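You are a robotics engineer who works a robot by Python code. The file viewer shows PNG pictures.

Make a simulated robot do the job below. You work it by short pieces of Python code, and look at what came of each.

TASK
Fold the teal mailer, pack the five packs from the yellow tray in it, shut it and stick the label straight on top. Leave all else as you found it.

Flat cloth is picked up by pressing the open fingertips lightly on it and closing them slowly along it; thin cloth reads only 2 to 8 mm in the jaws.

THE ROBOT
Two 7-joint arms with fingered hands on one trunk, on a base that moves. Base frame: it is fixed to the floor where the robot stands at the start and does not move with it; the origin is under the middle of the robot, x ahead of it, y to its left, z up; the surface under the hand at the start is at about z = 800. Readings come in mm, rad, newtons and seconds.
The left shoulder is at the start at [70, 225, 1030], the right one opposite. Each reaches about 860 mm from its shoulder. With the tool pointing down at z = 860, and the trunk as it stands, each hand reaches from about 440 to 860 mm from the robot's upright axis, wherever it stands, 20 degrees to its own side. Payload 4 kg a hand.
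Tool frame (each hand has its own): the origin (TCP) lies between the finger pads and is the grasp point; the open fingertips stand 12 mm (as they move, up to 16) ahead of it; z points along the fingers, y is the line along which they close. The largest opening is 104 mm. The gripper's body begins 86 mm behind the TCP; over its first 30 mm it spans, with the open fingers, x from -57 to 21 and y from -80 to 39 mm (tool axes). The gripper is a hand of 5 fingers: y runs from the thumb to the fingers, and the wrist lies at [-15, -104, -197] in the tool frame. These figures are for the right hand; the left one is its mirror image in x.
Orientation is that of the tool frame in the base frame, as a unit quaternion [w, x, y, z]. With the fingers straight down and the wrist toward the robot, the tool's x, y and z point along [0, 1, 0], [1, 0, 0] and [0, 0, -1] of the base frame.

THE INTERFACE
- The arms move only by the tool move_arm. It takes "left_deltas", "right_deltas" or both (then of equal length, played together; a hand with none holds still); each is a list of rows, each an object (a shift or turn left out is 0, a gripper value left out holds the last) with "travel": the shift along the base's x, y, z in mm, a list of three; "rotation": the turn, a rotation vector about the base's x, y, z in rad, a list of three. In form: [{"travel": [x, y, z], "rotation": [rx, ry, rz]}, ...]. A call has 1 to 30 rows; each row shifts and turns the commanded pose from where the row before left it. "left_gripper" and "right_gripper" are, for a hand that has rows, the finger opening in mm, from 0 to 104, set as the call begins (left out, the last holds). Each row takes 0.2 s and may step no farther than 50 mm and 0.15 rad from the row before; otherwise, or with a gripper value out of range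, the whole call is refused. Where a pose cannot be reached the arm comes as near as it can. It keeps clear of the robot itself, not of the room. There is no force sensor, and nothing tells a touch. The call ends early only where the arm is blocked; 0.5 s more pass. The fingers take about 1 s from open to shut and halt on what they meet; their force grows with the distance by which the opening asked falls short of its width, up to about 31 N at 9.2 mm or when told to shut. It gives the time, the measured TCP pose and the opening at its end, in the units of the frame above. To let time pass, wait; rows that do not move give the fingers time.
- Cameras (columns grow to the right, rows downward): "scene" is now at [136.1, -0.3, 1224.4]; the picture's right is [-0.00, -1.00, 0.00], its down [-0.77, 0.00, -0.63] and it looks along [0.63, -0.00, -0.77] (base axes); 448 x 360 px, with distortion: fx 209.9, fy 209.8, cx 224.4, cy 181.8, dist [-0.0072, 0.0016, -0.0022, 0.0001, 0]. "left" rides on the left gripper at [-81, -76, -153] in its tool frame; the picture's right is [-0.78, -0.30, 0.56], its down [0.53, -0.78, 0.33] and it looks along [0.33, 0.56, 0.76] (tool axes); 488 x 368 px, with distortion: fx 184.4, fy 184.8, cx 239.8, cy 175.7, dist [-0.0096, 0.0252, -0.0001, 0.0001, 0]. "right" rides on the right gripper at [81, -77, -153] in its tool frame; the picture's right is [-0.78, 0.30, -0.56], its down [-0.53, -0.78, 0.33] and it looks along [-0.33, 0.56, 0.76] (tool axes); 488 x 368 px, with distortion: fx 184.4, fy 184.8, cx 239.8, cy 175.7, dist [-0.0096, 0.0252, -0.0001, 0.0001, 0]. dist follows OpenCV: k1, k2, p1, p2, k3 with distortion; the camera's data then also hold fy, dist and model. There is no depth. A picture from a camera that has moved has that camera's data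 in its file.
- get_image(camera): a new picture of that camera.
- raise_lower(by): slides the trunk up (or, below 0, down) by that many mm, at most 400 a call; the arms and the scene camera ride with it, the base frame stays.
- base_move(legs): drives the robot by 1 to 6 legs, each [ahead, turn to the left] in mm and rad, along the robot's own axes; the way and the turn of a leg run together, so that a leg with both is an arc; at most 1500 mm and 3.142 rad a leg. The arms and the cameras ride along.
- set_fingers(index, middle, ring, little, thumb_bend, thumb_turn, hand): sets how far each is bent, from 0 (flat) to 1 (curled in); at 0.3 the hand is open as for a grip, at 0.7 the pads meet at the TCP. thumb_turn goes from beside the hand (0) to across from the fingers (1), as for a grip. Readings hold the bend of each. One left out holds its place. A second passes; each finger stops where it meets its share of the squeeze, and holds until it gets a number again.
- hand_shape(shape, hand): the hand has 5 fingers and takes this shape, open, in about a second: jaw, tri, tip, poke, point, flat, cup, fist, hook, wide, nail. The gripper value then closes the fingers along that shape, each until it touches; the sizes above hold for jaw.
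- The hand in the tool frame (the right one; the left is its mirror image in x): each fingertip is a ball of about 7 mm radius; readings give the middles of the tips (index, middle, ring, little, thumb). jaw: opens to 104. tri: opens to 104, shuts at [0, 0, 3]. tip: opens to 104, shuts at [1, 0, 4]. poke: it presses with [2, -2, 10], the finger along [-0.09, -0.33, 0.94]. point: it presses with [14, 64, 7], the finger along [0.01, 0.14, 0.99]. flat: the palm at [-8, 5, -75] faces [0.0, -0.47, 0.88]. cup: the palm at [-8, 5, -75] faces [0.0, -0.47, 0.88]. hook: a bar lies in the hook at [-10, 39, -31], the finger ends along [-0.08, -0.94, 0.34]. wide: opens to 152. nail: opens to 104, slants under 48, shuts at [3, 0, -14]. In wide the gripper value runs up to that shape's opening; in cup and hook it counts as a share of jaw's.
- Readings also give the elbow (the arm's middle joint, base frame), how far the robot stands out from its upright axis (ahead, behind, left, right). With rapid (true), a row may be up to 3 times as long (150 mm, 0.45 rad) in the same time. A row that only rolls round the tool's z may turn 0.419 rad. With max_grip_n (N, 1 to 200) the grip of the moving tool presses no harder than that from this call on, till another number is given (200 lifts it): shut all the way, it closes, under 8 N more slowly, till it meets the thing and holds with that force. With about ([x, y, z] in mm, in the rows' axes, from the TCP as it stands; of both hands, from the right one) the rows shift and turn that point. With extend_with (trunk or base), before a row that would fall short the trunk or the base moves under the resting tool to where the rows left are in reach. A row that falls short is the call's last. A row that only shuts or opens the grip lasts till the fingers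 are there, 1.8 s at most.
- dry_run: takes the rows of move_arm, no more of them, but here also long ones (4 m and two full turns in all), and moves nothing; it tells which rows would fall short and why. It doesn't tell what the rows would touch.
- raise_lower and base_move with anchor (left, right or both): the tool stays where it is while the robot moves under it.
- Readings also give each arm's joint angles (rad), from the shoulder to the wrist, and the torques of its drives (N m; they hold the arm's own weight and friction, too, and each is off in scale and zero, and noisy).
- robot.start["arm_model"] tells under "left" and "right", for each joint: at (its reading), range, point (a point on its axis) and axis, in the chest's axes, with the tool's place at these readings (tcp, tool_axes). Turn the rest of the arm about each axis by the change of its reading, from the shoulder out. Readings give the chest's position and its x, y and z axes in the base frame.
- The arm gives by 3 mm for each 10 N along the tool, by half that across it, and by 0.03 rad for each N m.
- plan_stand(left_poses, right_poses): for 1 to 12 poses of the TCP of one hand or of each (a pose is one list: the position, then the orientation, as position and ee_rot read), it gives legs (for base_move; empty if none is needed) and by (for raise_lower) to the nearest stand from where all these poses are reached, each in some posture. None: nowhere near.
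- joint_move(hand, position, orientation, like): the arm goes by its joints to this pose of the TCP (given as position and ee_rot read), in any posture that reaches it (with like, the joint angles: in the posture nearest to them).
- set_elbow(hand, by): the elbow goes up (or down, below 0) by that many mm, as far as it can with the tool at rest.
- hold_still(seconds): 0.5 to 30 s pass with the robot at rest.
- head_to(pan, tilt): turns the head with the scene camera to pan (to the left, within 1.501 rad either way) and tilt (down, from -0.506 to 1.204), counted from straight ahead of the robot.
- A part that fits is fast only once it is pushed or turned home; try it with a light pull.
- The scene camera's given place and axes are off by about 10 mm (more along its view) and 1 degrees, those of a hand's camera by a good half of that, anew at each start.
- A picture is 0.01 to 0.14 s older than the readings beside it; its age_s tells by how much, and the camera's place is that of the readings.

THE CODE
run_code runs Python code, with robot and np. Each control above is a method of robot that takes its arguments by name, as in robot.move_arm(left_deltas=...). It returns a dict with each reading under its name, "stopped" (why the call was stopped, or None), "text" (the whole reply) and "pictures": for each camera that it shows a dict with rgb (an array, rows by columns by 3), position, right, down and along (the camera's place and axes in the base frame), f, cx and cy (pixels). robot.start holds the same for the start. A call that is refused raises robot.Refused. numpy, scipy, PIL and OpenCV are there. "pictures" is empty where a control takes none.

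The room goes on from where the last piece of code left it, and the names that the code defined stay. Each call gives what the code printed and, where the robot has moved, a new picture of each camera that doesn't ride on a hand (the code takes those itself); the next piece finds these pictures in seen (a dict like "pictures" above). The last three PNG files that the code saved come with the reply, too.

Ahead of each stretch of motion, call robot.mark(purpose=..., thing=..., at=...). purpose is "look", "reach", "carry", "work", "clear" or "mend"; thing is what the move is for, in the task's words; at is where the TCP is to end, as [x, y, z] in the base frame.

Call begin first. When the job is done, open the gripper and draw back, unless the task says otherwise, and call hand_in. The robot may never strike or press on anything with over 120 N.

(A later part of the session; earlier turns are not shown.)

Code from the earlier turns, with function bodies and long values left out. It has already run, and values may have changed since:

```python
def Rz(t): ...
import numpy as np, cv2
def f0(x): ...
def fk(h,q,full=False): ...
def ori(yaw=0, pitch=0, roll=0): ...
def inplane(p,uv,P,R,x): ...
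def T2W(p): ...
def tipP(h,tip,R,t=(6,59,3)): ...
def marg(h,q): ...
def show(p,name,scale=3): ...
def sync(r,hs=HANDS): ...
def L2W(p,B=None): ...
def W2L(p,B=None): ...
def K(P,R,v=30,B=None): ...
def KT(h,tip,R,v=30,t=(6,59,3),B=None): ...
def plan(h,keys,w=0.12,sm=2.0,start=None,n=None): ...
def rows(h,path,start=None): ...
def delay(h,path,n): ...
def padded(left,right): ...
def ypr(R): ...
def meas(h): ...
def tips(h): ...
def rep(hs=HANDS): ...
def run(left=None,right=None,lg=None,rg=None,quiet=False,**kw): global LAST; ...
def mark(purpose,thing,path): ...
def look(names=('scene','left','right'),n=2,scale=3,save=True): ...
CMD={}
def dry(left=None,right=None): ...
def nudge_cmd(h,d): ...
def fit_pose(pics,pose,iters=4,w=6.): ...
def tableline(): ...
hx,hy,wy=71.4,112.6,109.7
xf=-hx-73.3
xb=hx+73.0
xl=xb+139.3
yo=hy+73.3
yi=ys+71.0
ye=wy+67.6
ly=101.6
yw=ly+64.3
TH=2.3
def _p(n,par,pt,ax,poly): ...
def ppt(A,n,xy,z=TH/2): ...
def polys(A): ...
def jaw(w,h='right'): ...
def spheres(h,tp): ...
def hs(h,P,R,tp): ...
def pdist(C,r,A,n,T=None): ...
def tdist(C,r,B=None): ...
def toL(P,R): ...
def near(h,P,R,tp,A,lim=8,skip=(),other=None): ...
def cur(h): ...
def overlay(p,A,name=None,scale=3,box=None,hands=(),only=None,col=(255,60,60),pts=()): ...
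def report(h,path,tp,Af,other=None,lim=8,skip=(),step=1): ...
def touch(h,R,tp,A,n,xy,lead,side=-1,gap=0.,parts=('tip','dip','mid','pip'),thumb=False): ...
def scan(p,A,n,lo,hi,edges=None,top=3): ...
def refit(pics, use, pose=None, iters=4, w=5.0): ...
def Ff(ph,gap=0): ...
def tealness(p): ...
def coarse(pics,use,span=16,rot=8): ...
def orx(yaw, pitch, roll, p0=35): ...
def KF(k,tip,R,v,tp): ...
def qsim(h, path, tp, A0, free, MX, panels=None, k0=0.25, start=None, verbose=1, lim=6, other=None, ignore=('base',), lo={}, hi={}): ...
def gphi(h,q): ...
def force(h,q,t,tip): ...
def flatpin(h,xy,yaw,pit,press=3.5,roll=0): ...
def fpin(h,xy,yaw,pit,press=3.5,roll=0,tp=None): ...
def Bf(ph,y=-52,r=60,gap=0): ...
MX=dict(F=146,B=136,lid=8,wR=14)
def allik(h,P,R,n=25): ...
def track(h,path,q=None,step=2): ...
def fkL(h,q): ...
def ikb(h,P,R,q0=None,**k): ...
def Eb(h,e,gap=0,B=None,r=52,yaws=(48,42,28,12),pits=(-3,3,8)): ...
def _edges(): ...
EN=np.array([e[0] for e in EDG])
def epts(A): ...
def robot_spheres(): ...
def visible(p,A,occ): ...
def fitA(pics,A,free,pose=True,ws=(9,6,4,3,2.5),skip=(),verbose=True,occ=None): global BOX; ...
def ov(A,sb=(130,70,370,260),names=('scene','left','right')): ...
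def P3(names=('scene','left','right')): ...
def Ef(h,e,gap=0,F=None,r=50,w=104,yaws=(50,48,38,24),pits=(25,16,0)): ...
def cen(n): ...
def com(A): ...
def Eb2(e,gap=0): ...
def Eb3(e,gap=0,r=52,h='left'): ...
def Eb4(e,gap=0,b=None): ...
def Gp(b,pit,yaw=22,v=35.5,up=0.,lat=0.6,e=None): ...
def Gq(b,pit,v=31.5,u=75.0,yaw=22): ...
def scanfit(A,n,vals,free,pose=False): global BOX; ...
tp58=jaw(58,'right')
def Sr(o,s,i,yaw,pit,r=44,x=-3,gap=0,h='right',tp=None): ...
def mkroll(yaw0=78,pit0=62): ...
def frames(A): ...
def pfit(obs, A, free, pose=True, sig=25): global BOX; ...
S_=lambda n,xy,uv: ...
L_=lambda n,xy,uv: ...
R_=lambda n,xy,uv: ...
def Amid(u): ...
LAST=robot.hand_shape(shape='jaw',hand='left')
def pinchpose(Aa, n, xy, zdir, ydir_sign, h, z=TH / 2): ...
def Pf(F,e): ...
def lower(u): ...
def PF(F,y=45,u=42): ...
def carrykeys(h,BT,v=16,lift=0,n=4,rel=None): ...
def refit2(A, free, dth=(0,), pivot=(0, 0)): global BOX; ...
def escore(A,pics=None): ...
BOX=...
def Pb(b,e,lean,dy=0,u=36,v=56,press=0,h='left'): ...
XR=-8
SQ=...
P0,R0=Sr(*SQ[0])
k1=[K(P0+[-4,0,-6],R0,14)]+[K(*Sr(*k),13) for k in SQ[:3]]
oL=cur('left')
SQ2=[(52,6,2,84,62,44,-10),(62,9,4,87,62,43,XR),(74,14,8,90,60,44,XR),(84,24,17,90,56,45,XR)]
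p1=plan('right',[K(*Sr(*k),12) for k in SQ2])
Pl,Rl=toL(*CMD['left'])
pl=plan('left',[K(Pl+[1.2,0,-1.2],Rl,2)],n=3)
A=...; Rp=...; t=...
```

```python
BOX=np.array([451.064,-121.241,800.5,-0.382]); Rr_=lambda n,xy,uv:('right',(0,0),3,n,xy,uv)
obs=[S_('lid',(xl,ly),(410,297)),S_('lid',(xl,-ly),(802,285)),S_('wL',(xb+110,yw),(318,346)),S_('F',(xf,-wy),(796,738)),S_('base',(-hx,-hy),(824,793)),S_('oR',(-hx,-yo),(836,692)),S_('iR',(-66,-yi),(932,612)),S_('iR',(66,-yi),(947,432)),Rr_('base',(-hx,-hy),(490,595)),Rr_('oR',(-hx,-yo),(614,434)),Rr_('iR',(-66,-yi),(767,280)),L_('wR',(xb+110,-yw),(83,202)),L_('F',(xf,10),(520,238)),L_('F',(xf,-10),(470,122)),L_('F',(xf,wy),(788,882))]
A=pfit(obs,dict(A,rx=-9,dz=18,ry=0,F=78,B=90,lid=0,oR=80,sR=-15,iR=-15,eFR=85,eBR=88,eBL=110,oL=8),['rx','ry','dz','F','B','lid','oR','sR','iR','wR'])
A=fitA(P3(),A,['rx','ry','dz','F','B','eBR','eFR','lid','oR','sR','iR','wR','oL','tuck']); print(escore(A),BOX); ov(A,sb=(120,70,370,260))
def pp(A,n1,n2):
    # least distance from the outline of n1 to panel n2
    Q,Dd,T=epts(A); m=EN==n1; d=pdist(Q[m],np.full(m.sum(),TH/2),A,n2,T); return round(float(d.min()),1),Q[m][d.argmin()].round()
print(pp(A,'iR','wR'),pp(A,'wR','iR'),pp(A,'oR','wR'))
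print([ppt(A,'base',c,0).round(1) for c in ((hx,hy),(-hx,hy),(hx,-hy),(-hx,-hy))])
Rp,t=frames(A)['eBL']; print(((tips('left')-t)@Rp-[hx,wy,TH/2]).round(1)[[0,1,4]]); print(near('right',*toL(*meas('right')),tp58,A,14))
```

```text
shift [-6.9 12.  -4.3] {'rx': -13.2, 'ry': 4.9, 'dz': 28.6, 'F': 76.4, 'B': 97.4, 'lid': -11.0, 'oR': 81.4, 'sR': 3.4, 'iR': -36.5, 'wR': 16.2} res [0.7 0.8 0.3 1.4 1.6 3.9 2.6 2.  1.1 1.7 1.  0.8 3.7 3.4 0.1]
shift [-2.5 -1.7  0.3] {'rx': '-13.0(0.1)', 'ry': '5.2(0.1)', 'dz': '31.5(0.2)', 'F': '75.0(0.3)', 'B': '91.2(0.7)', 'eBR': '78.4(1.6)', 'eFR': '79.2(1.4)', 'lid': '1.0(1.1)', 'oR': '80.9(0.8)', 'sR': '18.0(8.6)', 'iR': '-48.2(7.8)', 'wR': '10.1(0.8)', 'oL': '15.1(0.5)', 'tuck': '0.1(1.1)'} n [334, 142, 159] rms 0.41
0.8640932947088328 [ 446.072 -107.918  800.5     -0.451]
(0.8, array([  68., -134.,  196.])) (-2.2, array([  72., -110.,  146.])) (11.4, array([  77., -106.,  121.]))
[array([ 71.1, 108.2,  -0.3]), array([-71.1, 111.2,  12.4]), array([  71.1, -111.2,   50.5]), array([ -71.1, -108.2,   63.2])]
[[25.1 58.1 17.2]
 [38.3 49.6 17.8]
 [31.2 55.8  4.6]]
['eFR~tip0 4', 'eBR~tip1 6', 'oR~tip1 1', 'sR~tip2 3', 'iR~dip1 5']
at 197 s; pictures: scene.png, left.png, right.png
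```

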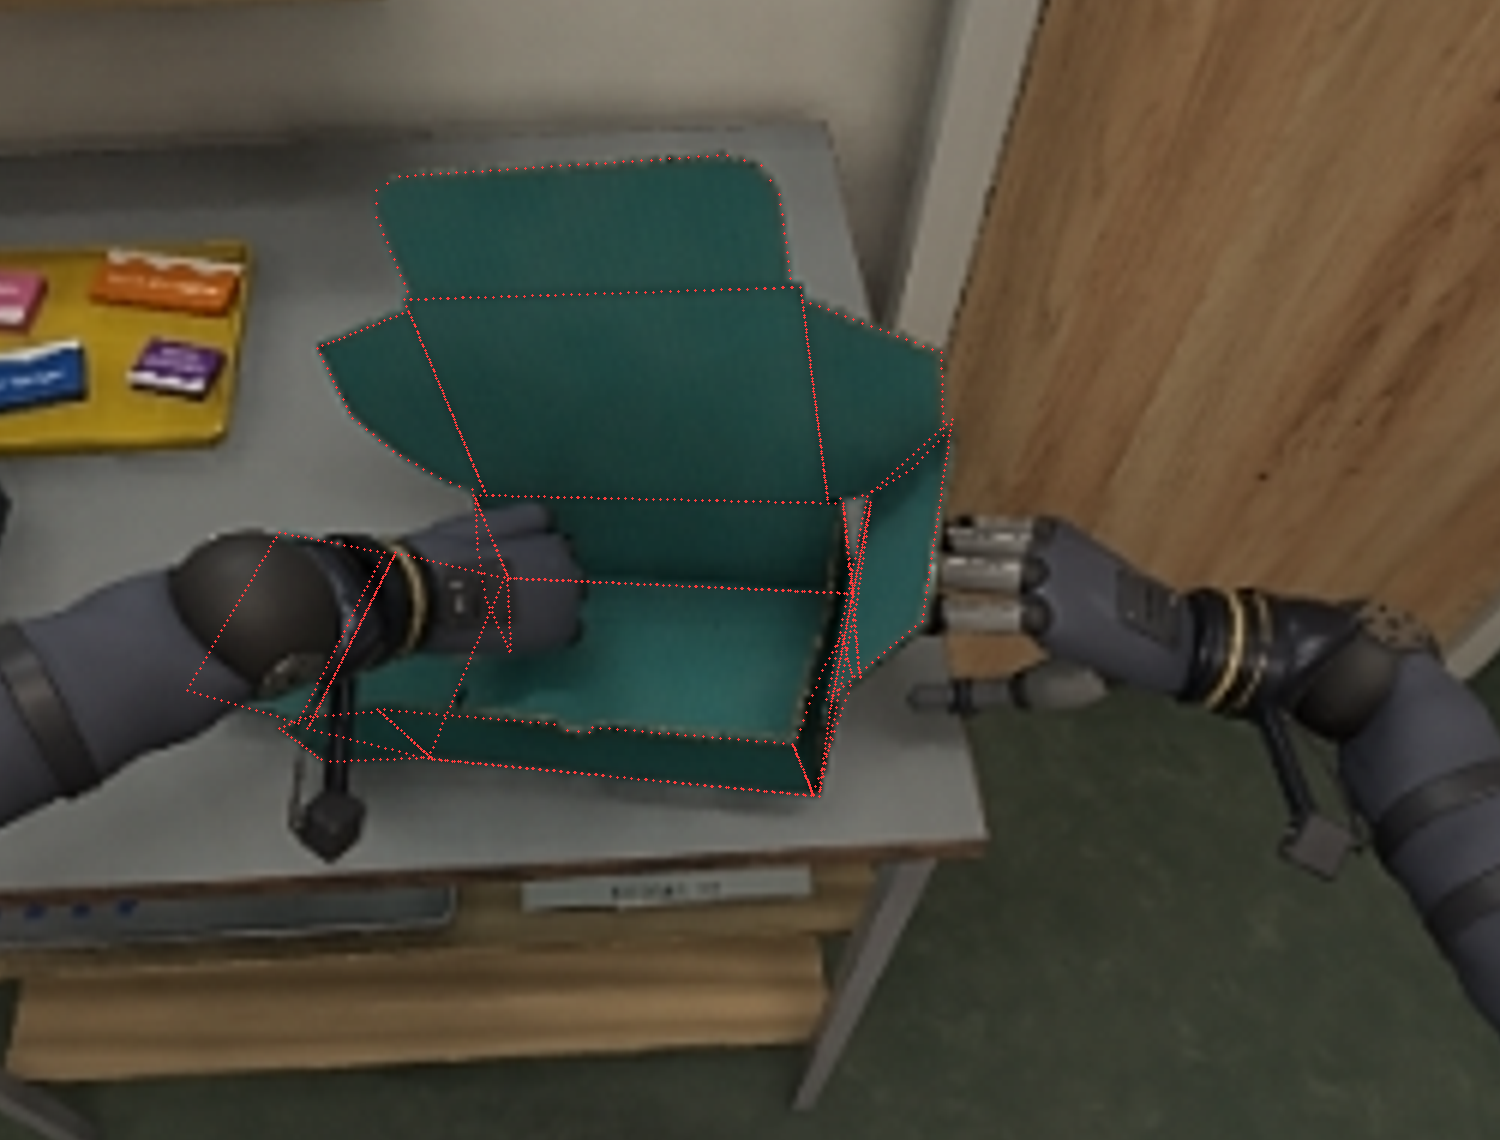

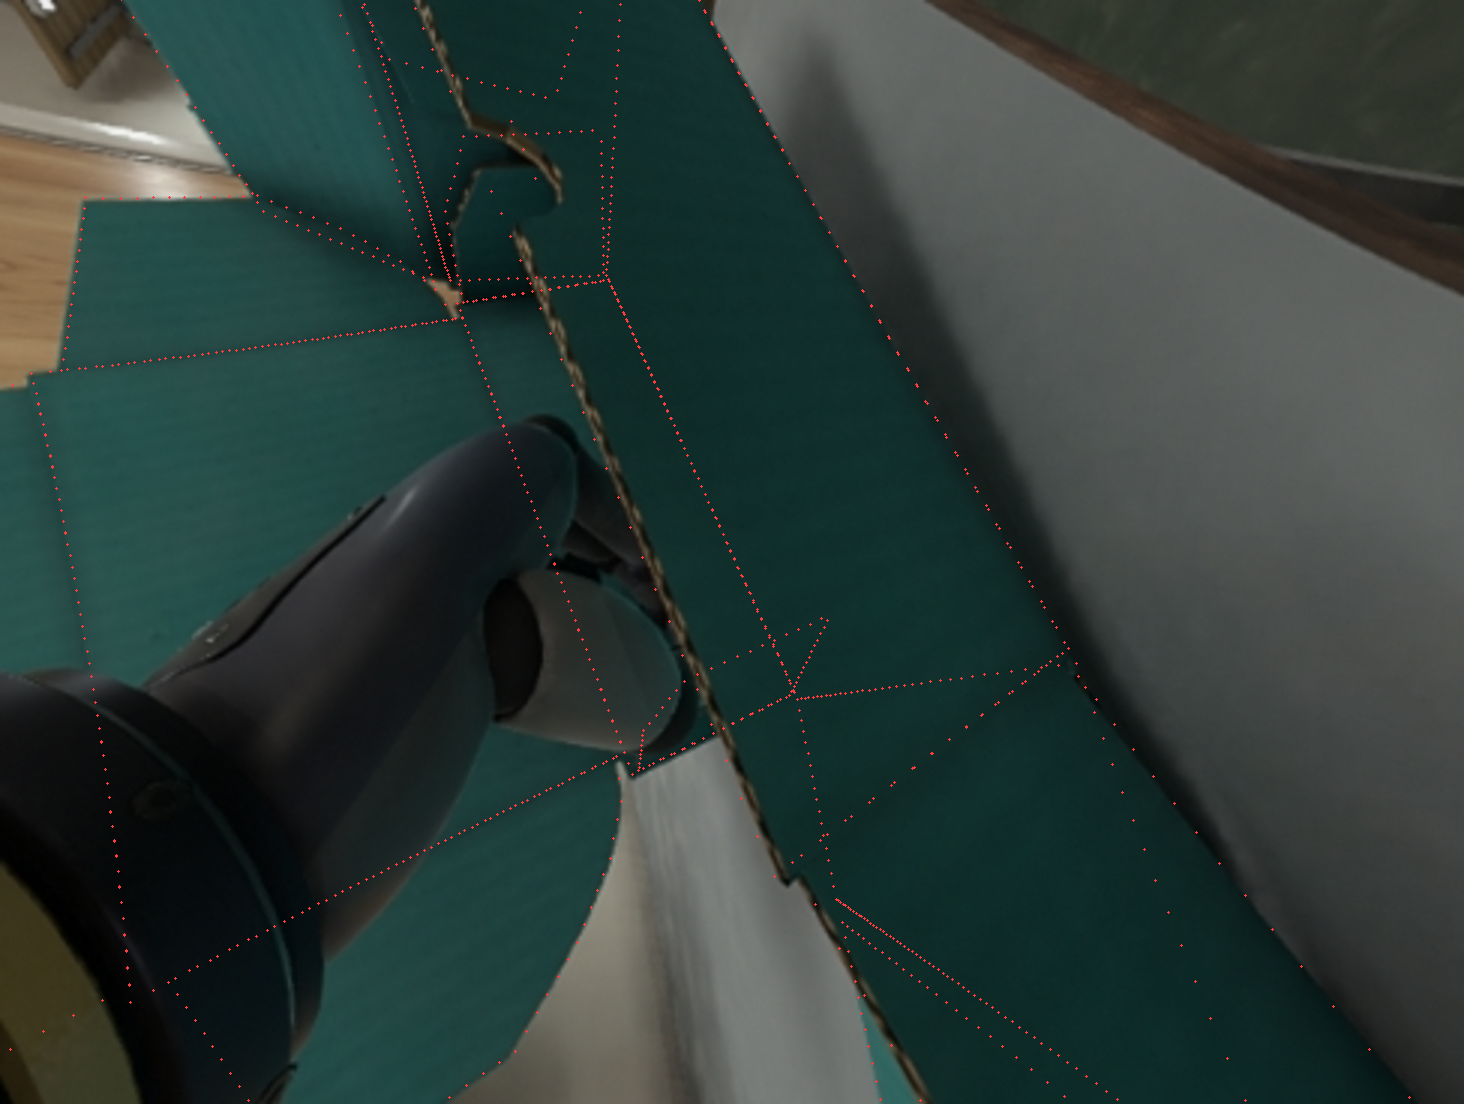

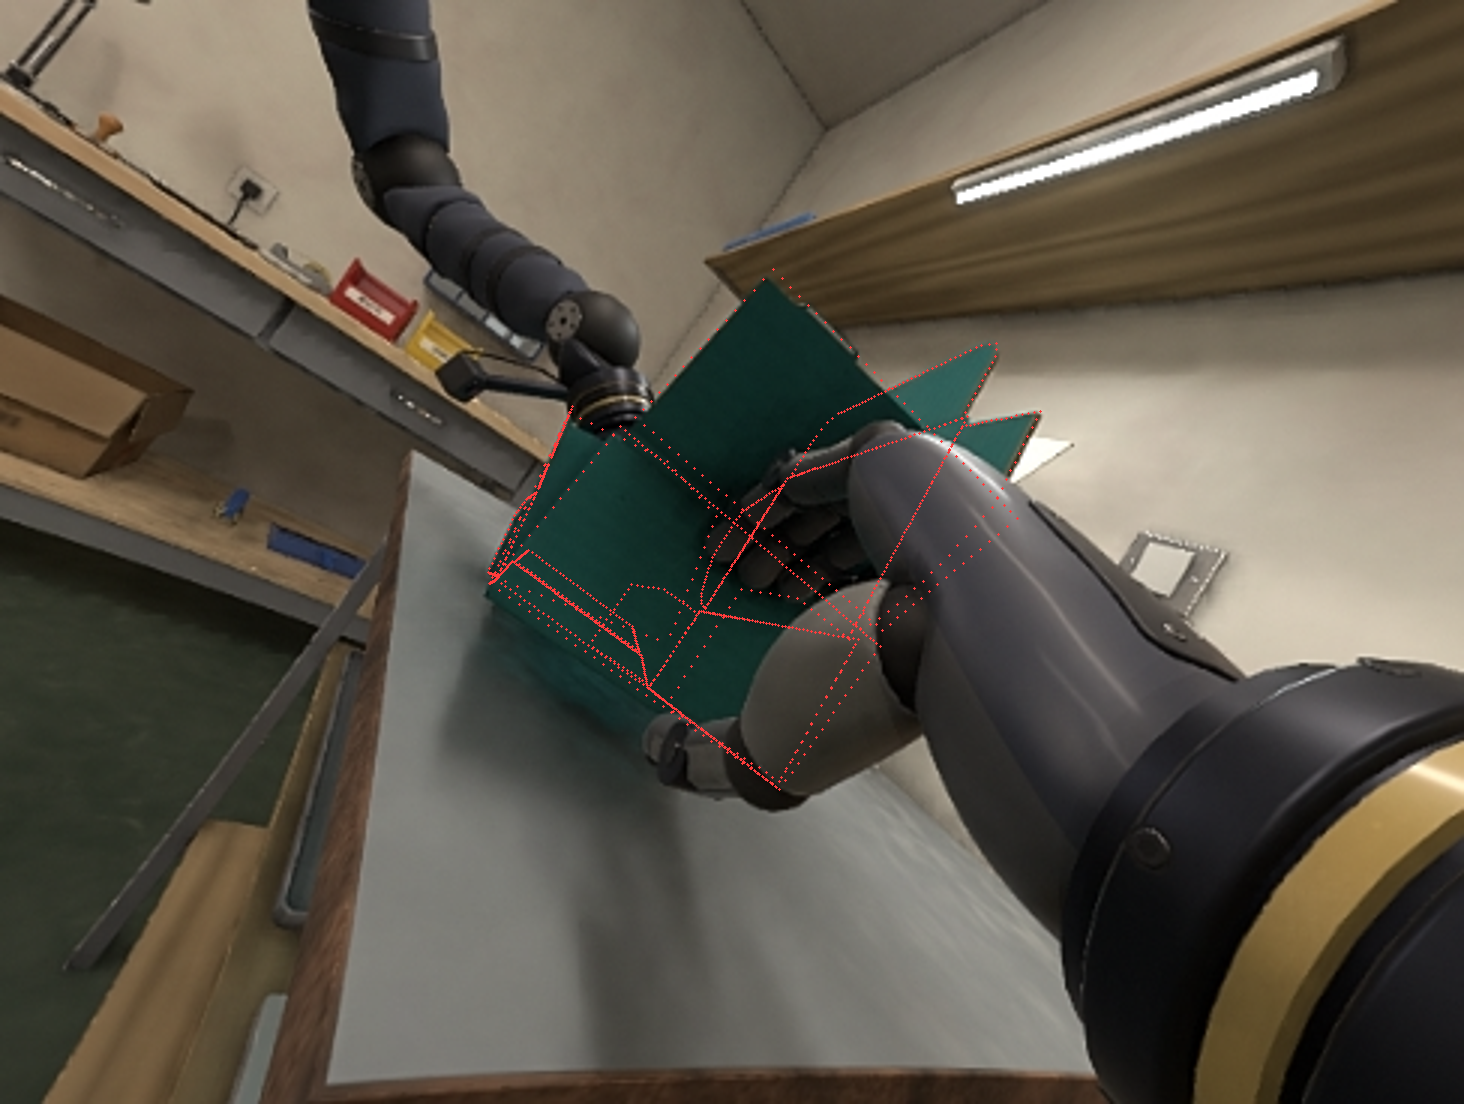

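```python
At=dict(A); BOX=np.array([451.064,-121.241,800.5,-0.382]); A=dict(A,rx=0,ry=0,dz=0,oL=0,F=76,B=90.5,eBR=88,eFR=80,wR=8,lid=0.5)
pbk=plan('right',[K(*Sr(*k),11) for k in [(74,14,8,90,60,44,XR),(62,9,4,87,62,43,XR),(50,3,0,84,62,45,-10),(38,0,0,80,62,48,-10)]])
if dry(None,pbk):
    mark('mend','right side flap, freed from the lid wing',pbk)
    run(None,pbk); rep(('left',))
    look(save=False); A=fitA(P3(),dict(A,oR=42,sR=-5,iR=-5),['rx','dz','F','B','eBR','eFR','lid','oR','iR','eBL','wR']); print(escore(A),BOX); ov(A,sb=(120,70,370,260))
    Rp,t=frames(A)['eBL']; print(((tips('left')-t)@Rp-[hx,wy,TH/2]).round(1)[[0,1,4]]); print(near('right',*toL(*meas('right')),tp58,A,14))
```

```text
dry 15 rows: every row is in reach
t 200.8 stopped: None
  right at [ -25.  -242.4   37.7] ypr [80.1 62.2 -0.1] err [-0.6  0.7  1.5] rot [ 0.003 -0.002  0.002] w 57.2
    q [0.07, 0.571, -0.086, 0.988, 2.419, -1.534, -2.042] tq [7.74, 8.88, 2.04, 5.11, 0.97, -0.63, 0.05] elbow [-320. -439.  189.]
t 200.8 stopped: None
  left at [17.4 86.1 34. ] ypr [-77.    0.2  38.3] err [-2.3 -2.5  0.6] rot [-0.001 -0.006 -0.004] w 0.2
    q [0.71, 0.585, -1.244, 1.656, 0.672, -0.552, -0.677] tq [15.81, 3.04, 5.97, 3.76, -0.01, 0.45, 0.06] elbow [-342.  366.  252.]
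shift [-8.5  7.5 -4.2] {'rx': '0.2(0.1)', 'dz': '0.1(0.2)', 'F': '76.6(0.2)', 'B': '90.9(0.5)', 'eBR': '92.1(0.7)', 'eFR': '77.5(0.7)', 'lid': '0.3(0.7)', 'oR': '40.3(0.6)', 'iR': '2.4(1.5)', 'eBL': '115.6(0.9)', 'wR': '8.4(0.8)'} n [381, 215, 222] rms 0.41
0.9340975002605824 [ 445.926 -111.108  800.5     -0.455]
[[26.6 60.8  7.2]
 [37.3 49.6  8.1]
 [30.3 55.9 -3.7]]
['iR~dip1 5']
at 201 s; pictures: scene, scene.png, left.png, right.png
```

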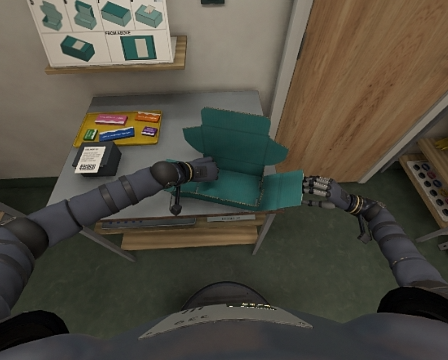

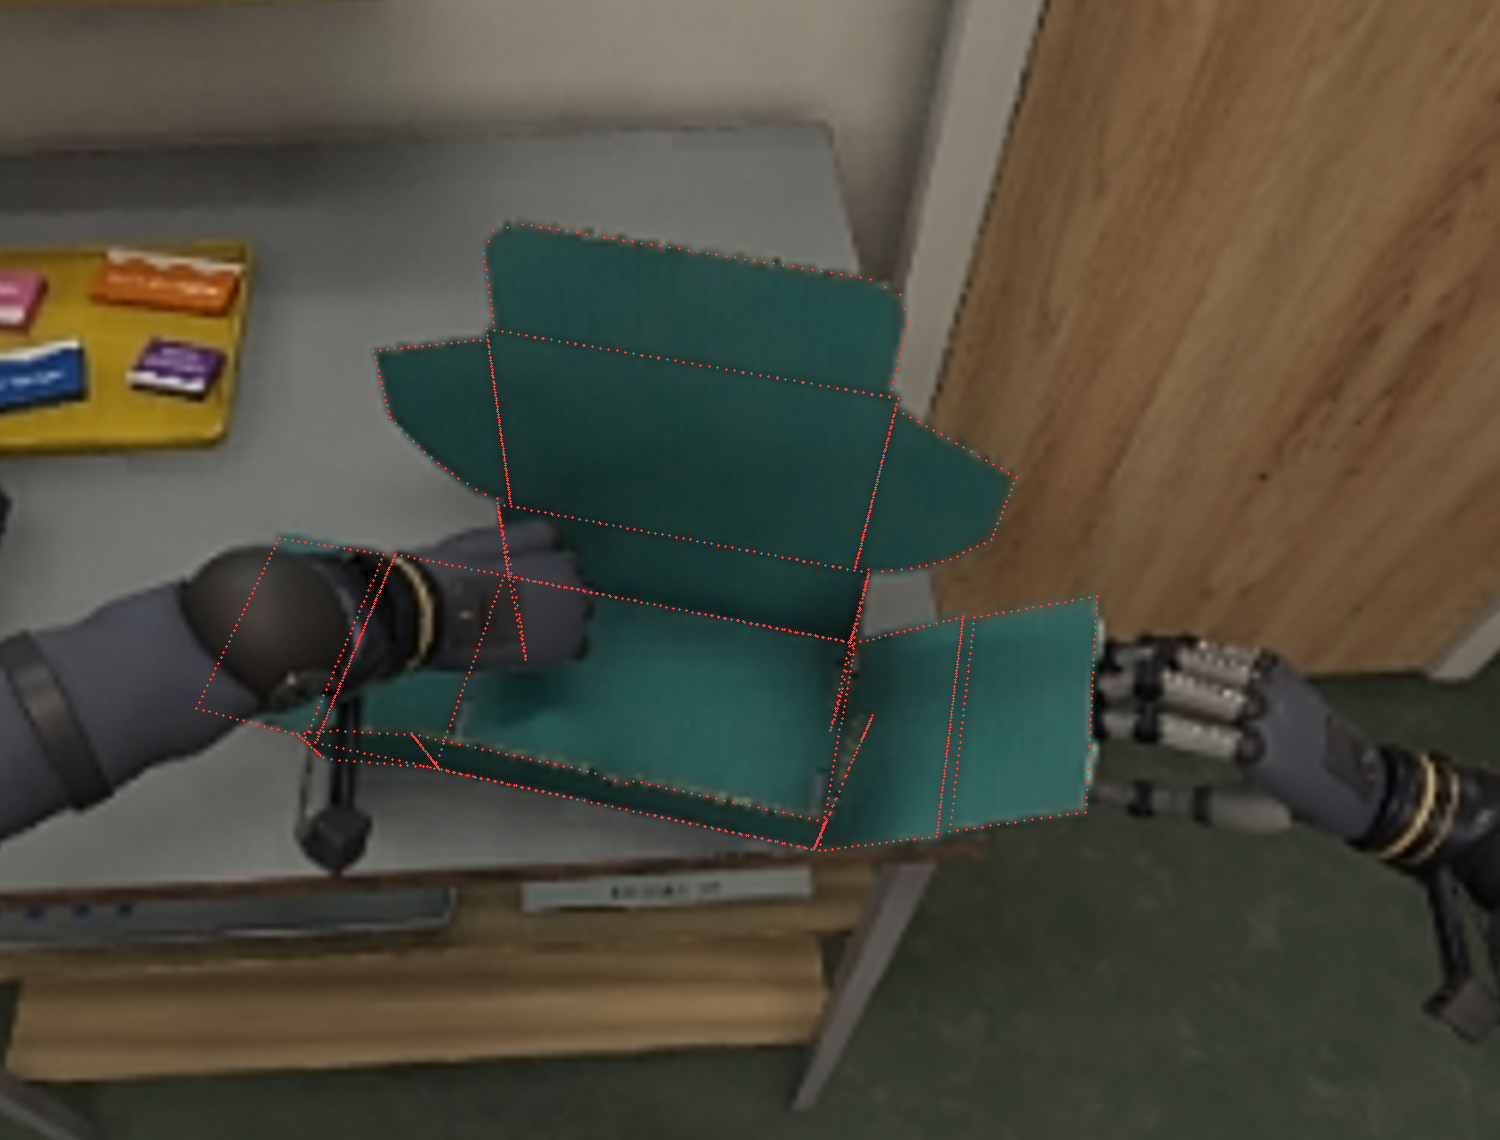

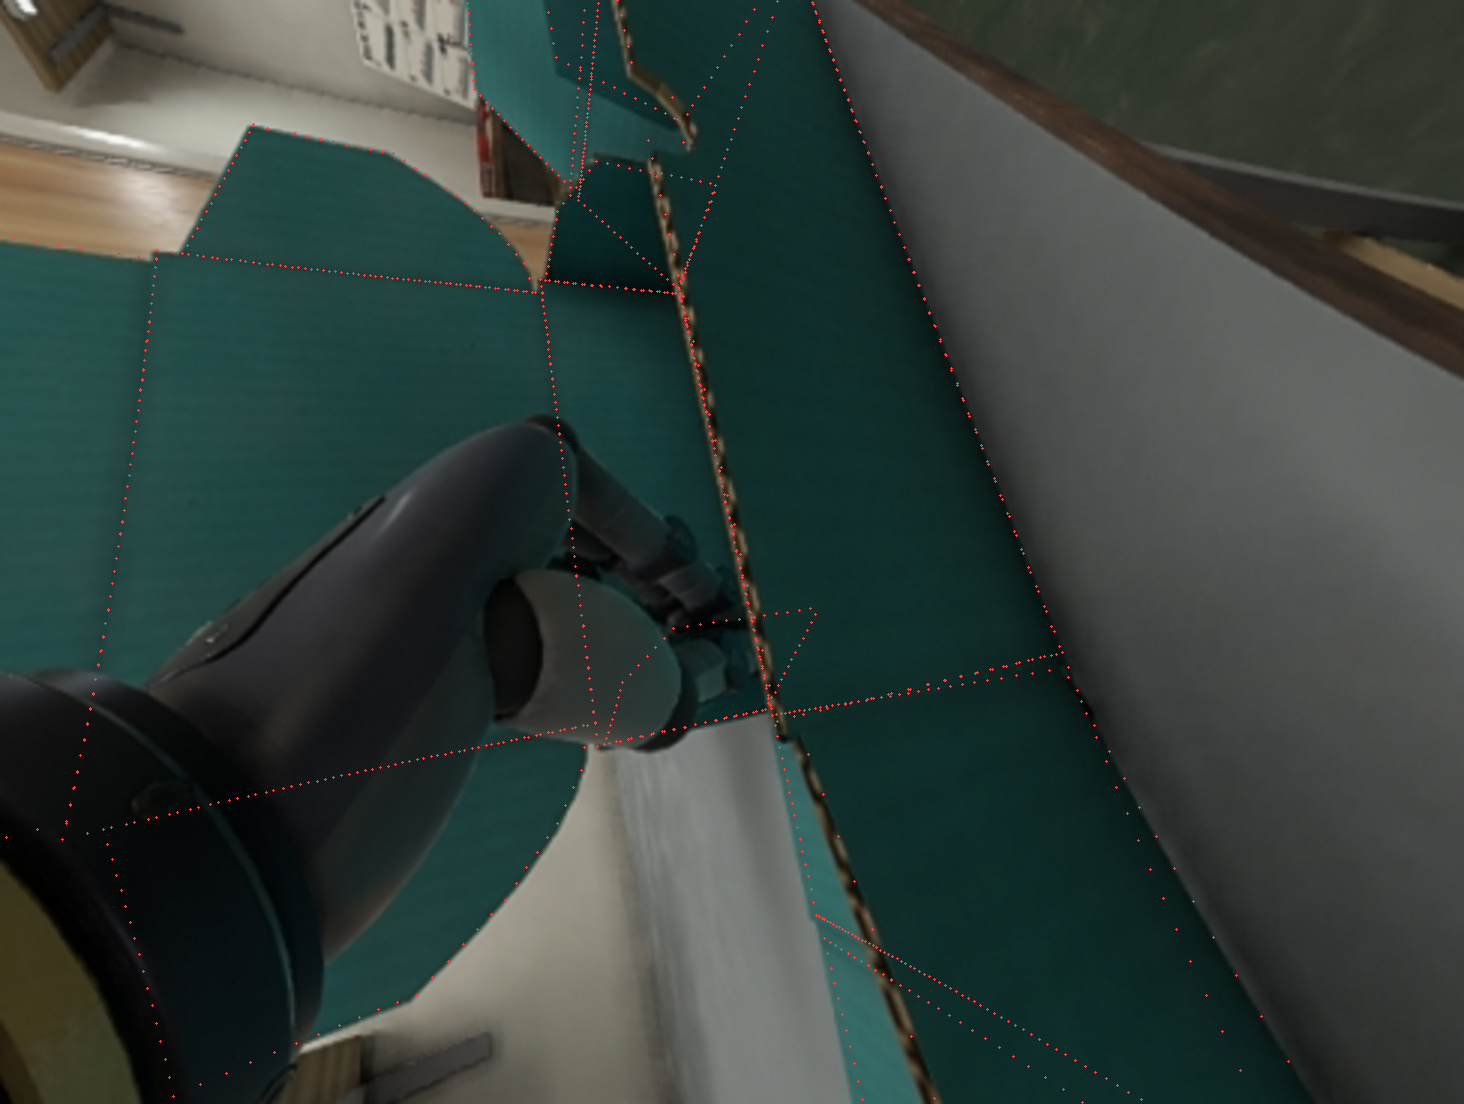

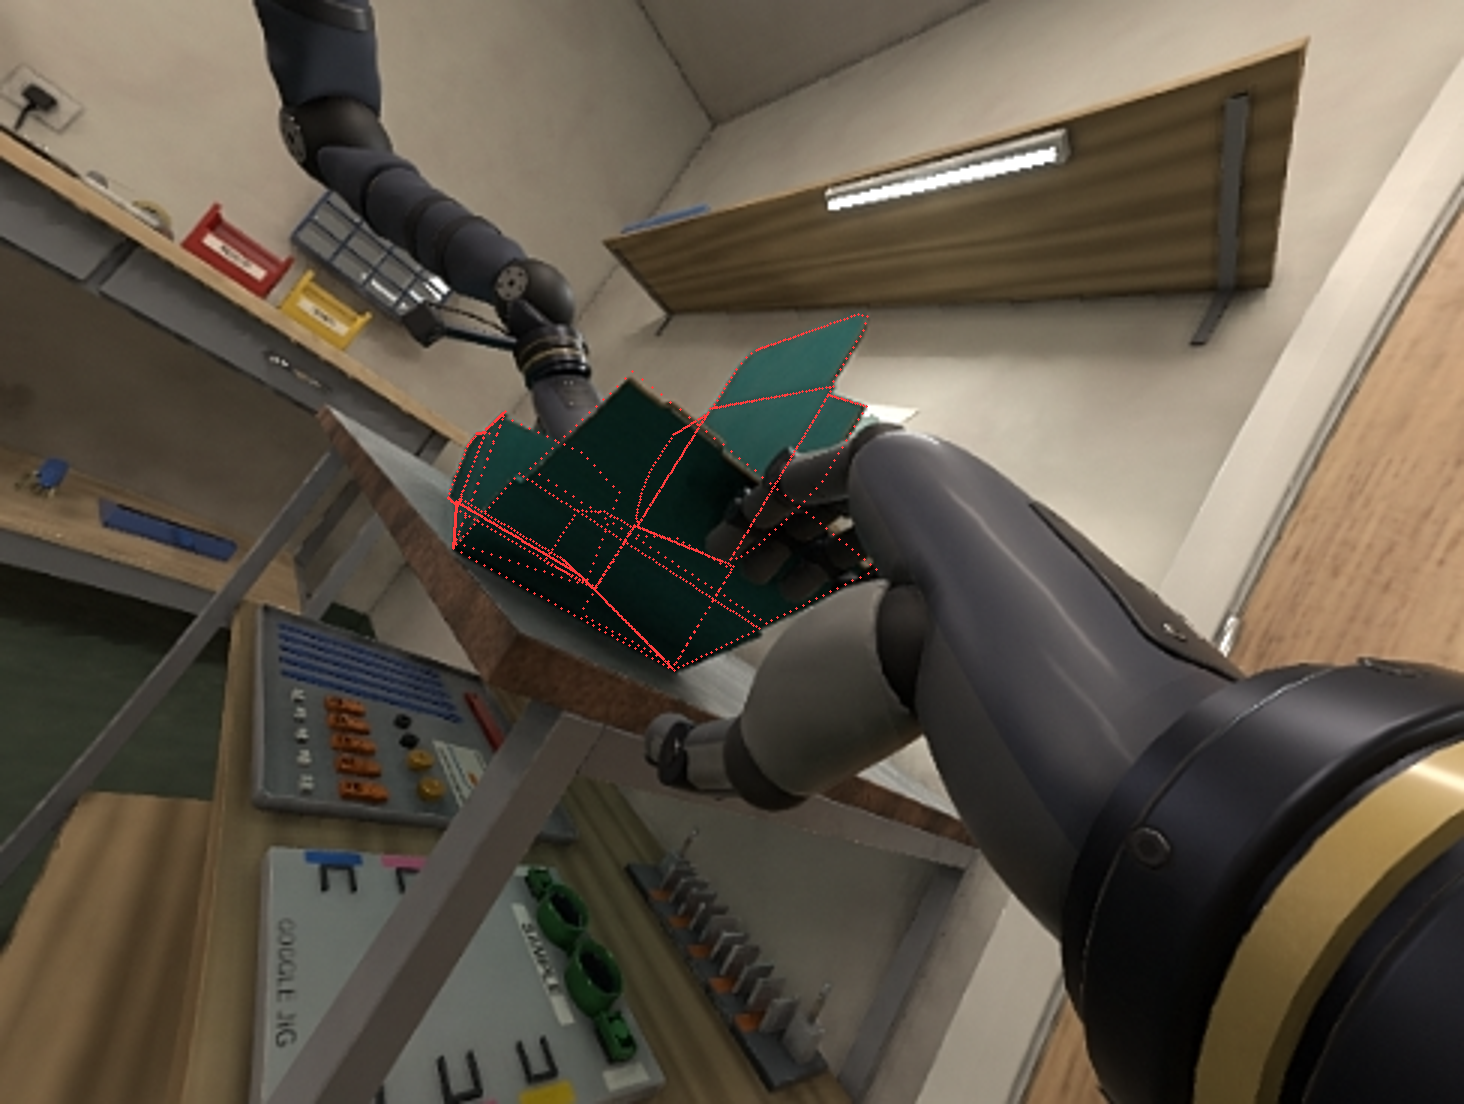

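```python
A.update(rx=0,ry=0,dz=0,sR=0,iR=2); oL=cur('left')
Pc,Rc=toL(*CMD['right']); print(Pc.round(),ypr(Rc))
Rw=ori(76,58)
kout=[K(Pc+[0,-24,14],Rc,16),K((-12,-258,104),ori(80,60),26),K((-4,-200,136),Rw,28),K((4,-152,132),Rw,24),K((22,-150,130),Rw,14),K((45,-150,128),Rw,9)]
po=plan('right',kout); print(len(po))
res,_=qsim('right',po,tp58,A,['lid','wR'],MX,other=oL,lo={'lid':-25,'wR':-25},verbose=2,lim=10)
Pe,Re=Sr(41,0,2,81,62,50,-6,gap=7); print(Pe.round())
kin=[K((15,-152,130),Rw,12),K((-2,-200,136),Rw,26),K((-14,-256,106),ori(80,60),28),K(Pe+[0,-22,10],Re,22),K(Pe,Re,14)]
pi_=plan('right',kin,start=po[-1])
for i,(P,R) in enumerate(pi_):
    o=near('right',*toL(P,R),tp58,dict(A,lid=-8,wR=-8),10,other=oL)
    if o: print(i,W2L(P).round(),o)
dry(None,po+pi_); q=track('right',po+pi_,step=5)
```

```text
[   2. -251.   36.] [84.2 62.  -0. ]
15
0 [   2. -255.   38.] {'lid': 0, 'wR': 8} []
2 [   0. -270.   57.] {'lid': 0, 'wR': 8} []
4 [  -9. -257.   97.] {'lid': 0, 'wR': 8} []
6 [  -6. -217.  126.] {'lid': 0, 'wR': 8} ['iR~tip4 2']
8 [   1. -172.  134.] {'lid': 0, 'wR': 8} ['iR~tph 5']
10 [  18. -151.  131.] {'lid': -2, 'wR': 3} ['wR~dip3 -0', 'iR~tmcp 9']
12 [  37. -150.  129.] {'lid': -10, 'wR': -3} ['wR~tip3 -0', 'iR~tmcp 9']
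14 [  45. -150.  128.] {'lid': -13, 'wR': -5} ['wR~tip3 -0', 'iR~tmcp 8']
[ -20. -244.   41.]
0 [  42. -150.  128.] ['wR~tip3 -3', 'iR~tmcp 8']
1 [  33. -151.  129.] ['wR~tip3 6', 'iR~tmcp 8']
2 [  21. -154.  130.] ['iR~tmcp 7']
3 [  11. -166.  132.] ['iR~tmcp 2']
4 [   2. -189.  133.] ['iR~tip_ip -4']
5 [  -5. -213.  128.] ['iR~tip4 -2']
8 [ -17. -261.   79.] ['iR~tip0 7']
11 [ -20. -248.   43.] ['iR~dip1 6']
12 [ -20. -244.   41.] ['iR~dip1 5']
dry 28 rows: every row is in reach
0 [ 0.07  0.47  0.12  0.99  2.22 -1.62 -1.96] 0.0 0.39 [-283. -444.  174.]
5 [-0.11  0.35  0.37  1.5   2.05 -1.46 -1.63] 0.0 0.54 [-345. -429.  157.]
10 [-0.03  0.25  0.23  1.61  1.89 -1.24 -1.53] 0.0 0.65 [-332. -390.  146.]
15 [ 0.05  0.26  0.22  1.52  1.89 -1.26 -1.55] 0.0 0.66 [-308. -385.  148.]
20 [-0.11  0.31  0.35  1.6   1.99 -1.38 -1.56] 0.0 0.63 [-350. -417.  152.]
25 [-0.04  0.35  0.34  1.17  2.08 -1.62 -1.86] 0.0 0.38 [-326. -424.  157.]
at 201 s; pictures: scene
```

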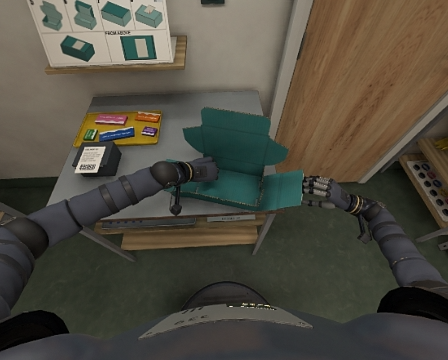

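```python
d='/workdir/runs/start0'
look(n=3); ov(A); print(escore(A)); rep()
```

```text
0.9114368934747727
t 200.8 stopped: None
  left at [20.1 80.3 34. ] ypr [-72.8   0.2  38.3] err [-2.1 -2.6  0.6] rot [-0.001 -0.006 -0.004] w 0.2
    q [0.71, 0.585, -1.244, 1.656, 0.672, -0.552, -0.677] tq [15.81, 3.04, 5.97, 3.76, -0.01, 0.45, 0.06] elbow [-359.  333.  252.]
  right at [   1.8 -250.4   37.7] ypr [84.3 62.2 -0.1] err [-0.7  0.6  1.5] rot [ 0.004 -0.002  0.002] w 57.2
    q [0.07, 0.571, -0.086, 0.988, 2.419, -1.534, -2.042] tq [7.74, 8.88, 2.04, 5.11, 0.97, -0.63, 0.05] elbow [-278. -468.  189.]
at 201 s; pictures: scene.png, left.png, right.png
```

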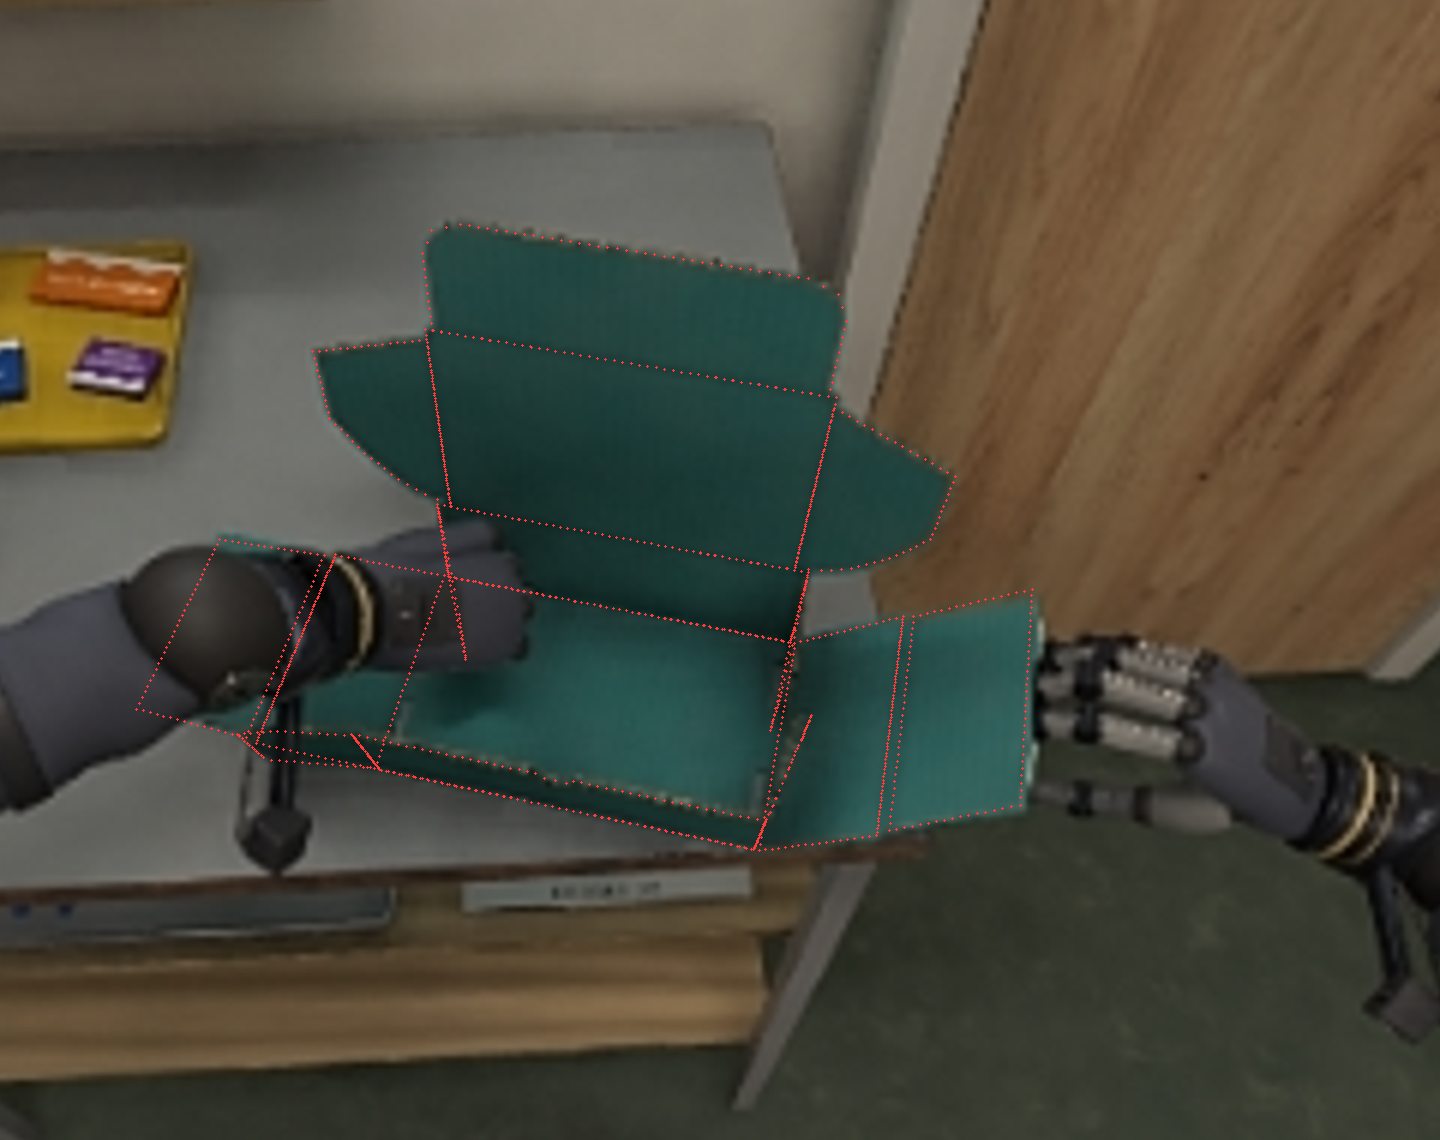

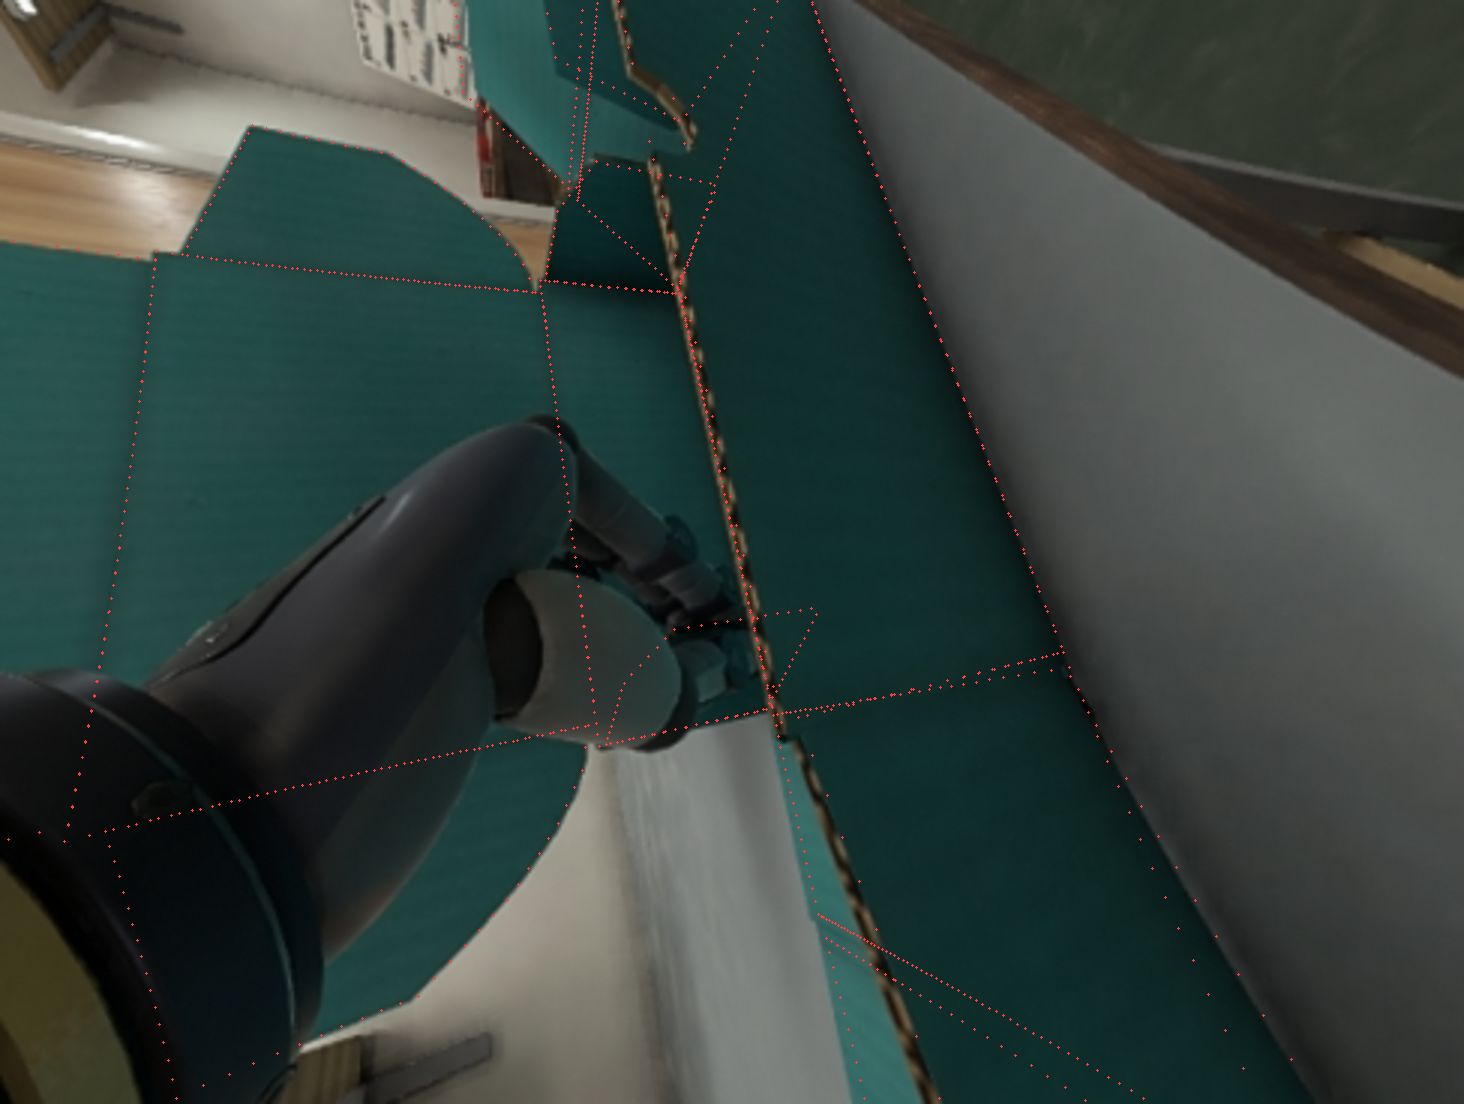

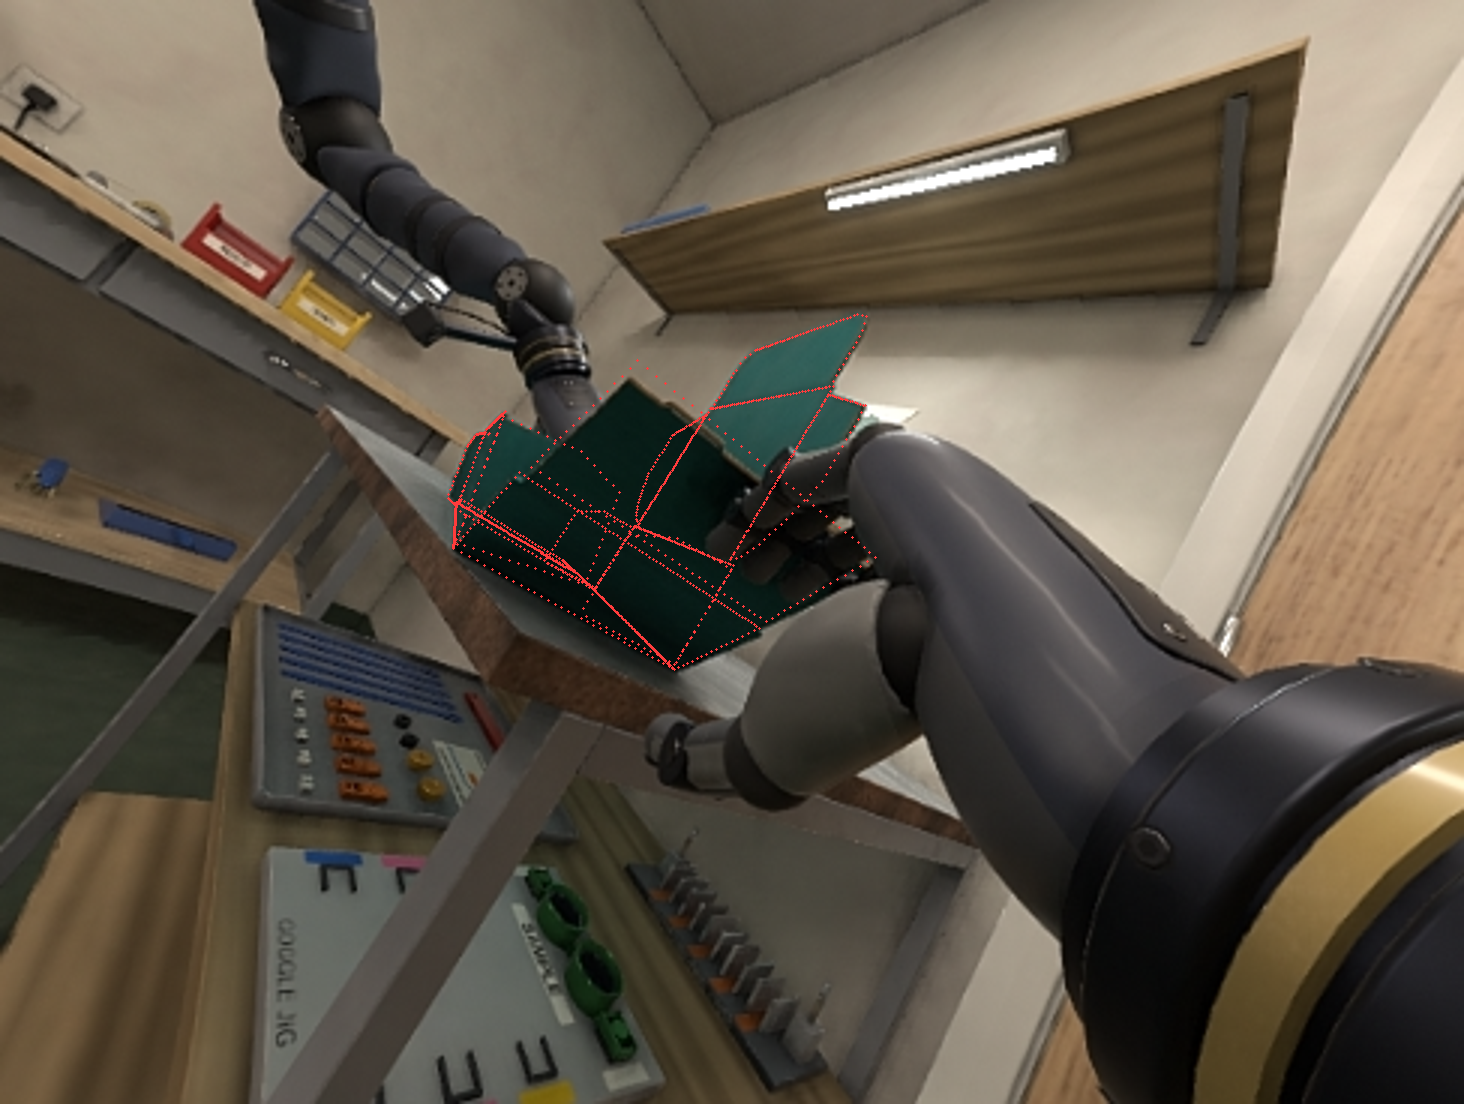

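```python
for k in kout: print(W2L(k[0]).round(1), ypr(Rz(-BOX[3])@k[1]), k[2])
print(len(po),len(pi_))
for P,R in pi_: print(W2L(P).round(), ypr(Rz(-BOX[3])@R))
print(polys(A)['iR'].round(), polys(A)['wR'].round())
print(toL(*CMD['left'])[0], toL(*CMD['right'])[0]); print(MX)
```

```text
[   2.5 -275.    50.2] [84.2 62.  -0. ] 16
[ -12. -258.  104.] [80. 60.  0.] 26
[  -4. -200.  136.] [76. 58.  0.] 28
[   4. -152.  132.] [76. 58.  0.] 24
[  22. -150.  130.] [76. 58.  0.] 14
[  45. -150.  128.] [76. 58.  0.] 9
15 13
[  42. -150.  128.] [76. 58. -0.]
[  33. -151.  129.] [76. 58.  0.]
[  21. -154.  130.] [76. 58. -0.]
[  11. -166.  132.] [76. 58. -0.]
[   2. -189.  133.] [76.2 58.1  0. ]
[  -5. -213.  128.] [77.1 58.5  0. ]
[ -10. -237.  116.] [78.7 59.3  0. ]
[ -14. -254.   99.] [79.9 60.2  0. ]
[ -17. -261.   79.] [80.5 61.   0. ]
[ -19. -262.   60.] [80.8 61.7  0. ]
[ -20. -256.   48.] [81. 62.  0.]
[ -20. -248.   43.] [81. 62.  0.]
[ -20. -244.   41.] [81. 62.  0.]
[[ -69. -174.   53.]
 [  69. -174.   53.]
 [  66. -226.  101.]
 [ -66. -226.  101.]] [[  70. -102.   77.]
 [  68. -116.   81.]
 [  66. -131.   91.]
 [  62. -149.  109.]
 [  60. -165.  134.]
 [  59. -165.  184.]
 [  68. -102.  206.]]
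[22.218 82.948 33.374] [   2.469 -251.019   36.205]
{'F': 146, 'B': 136, 'lid': 8, 'wR': 14, 'eBR': 160, 'eBL': 152}
at 201 s; pictures: none, as the robot has not moved
```

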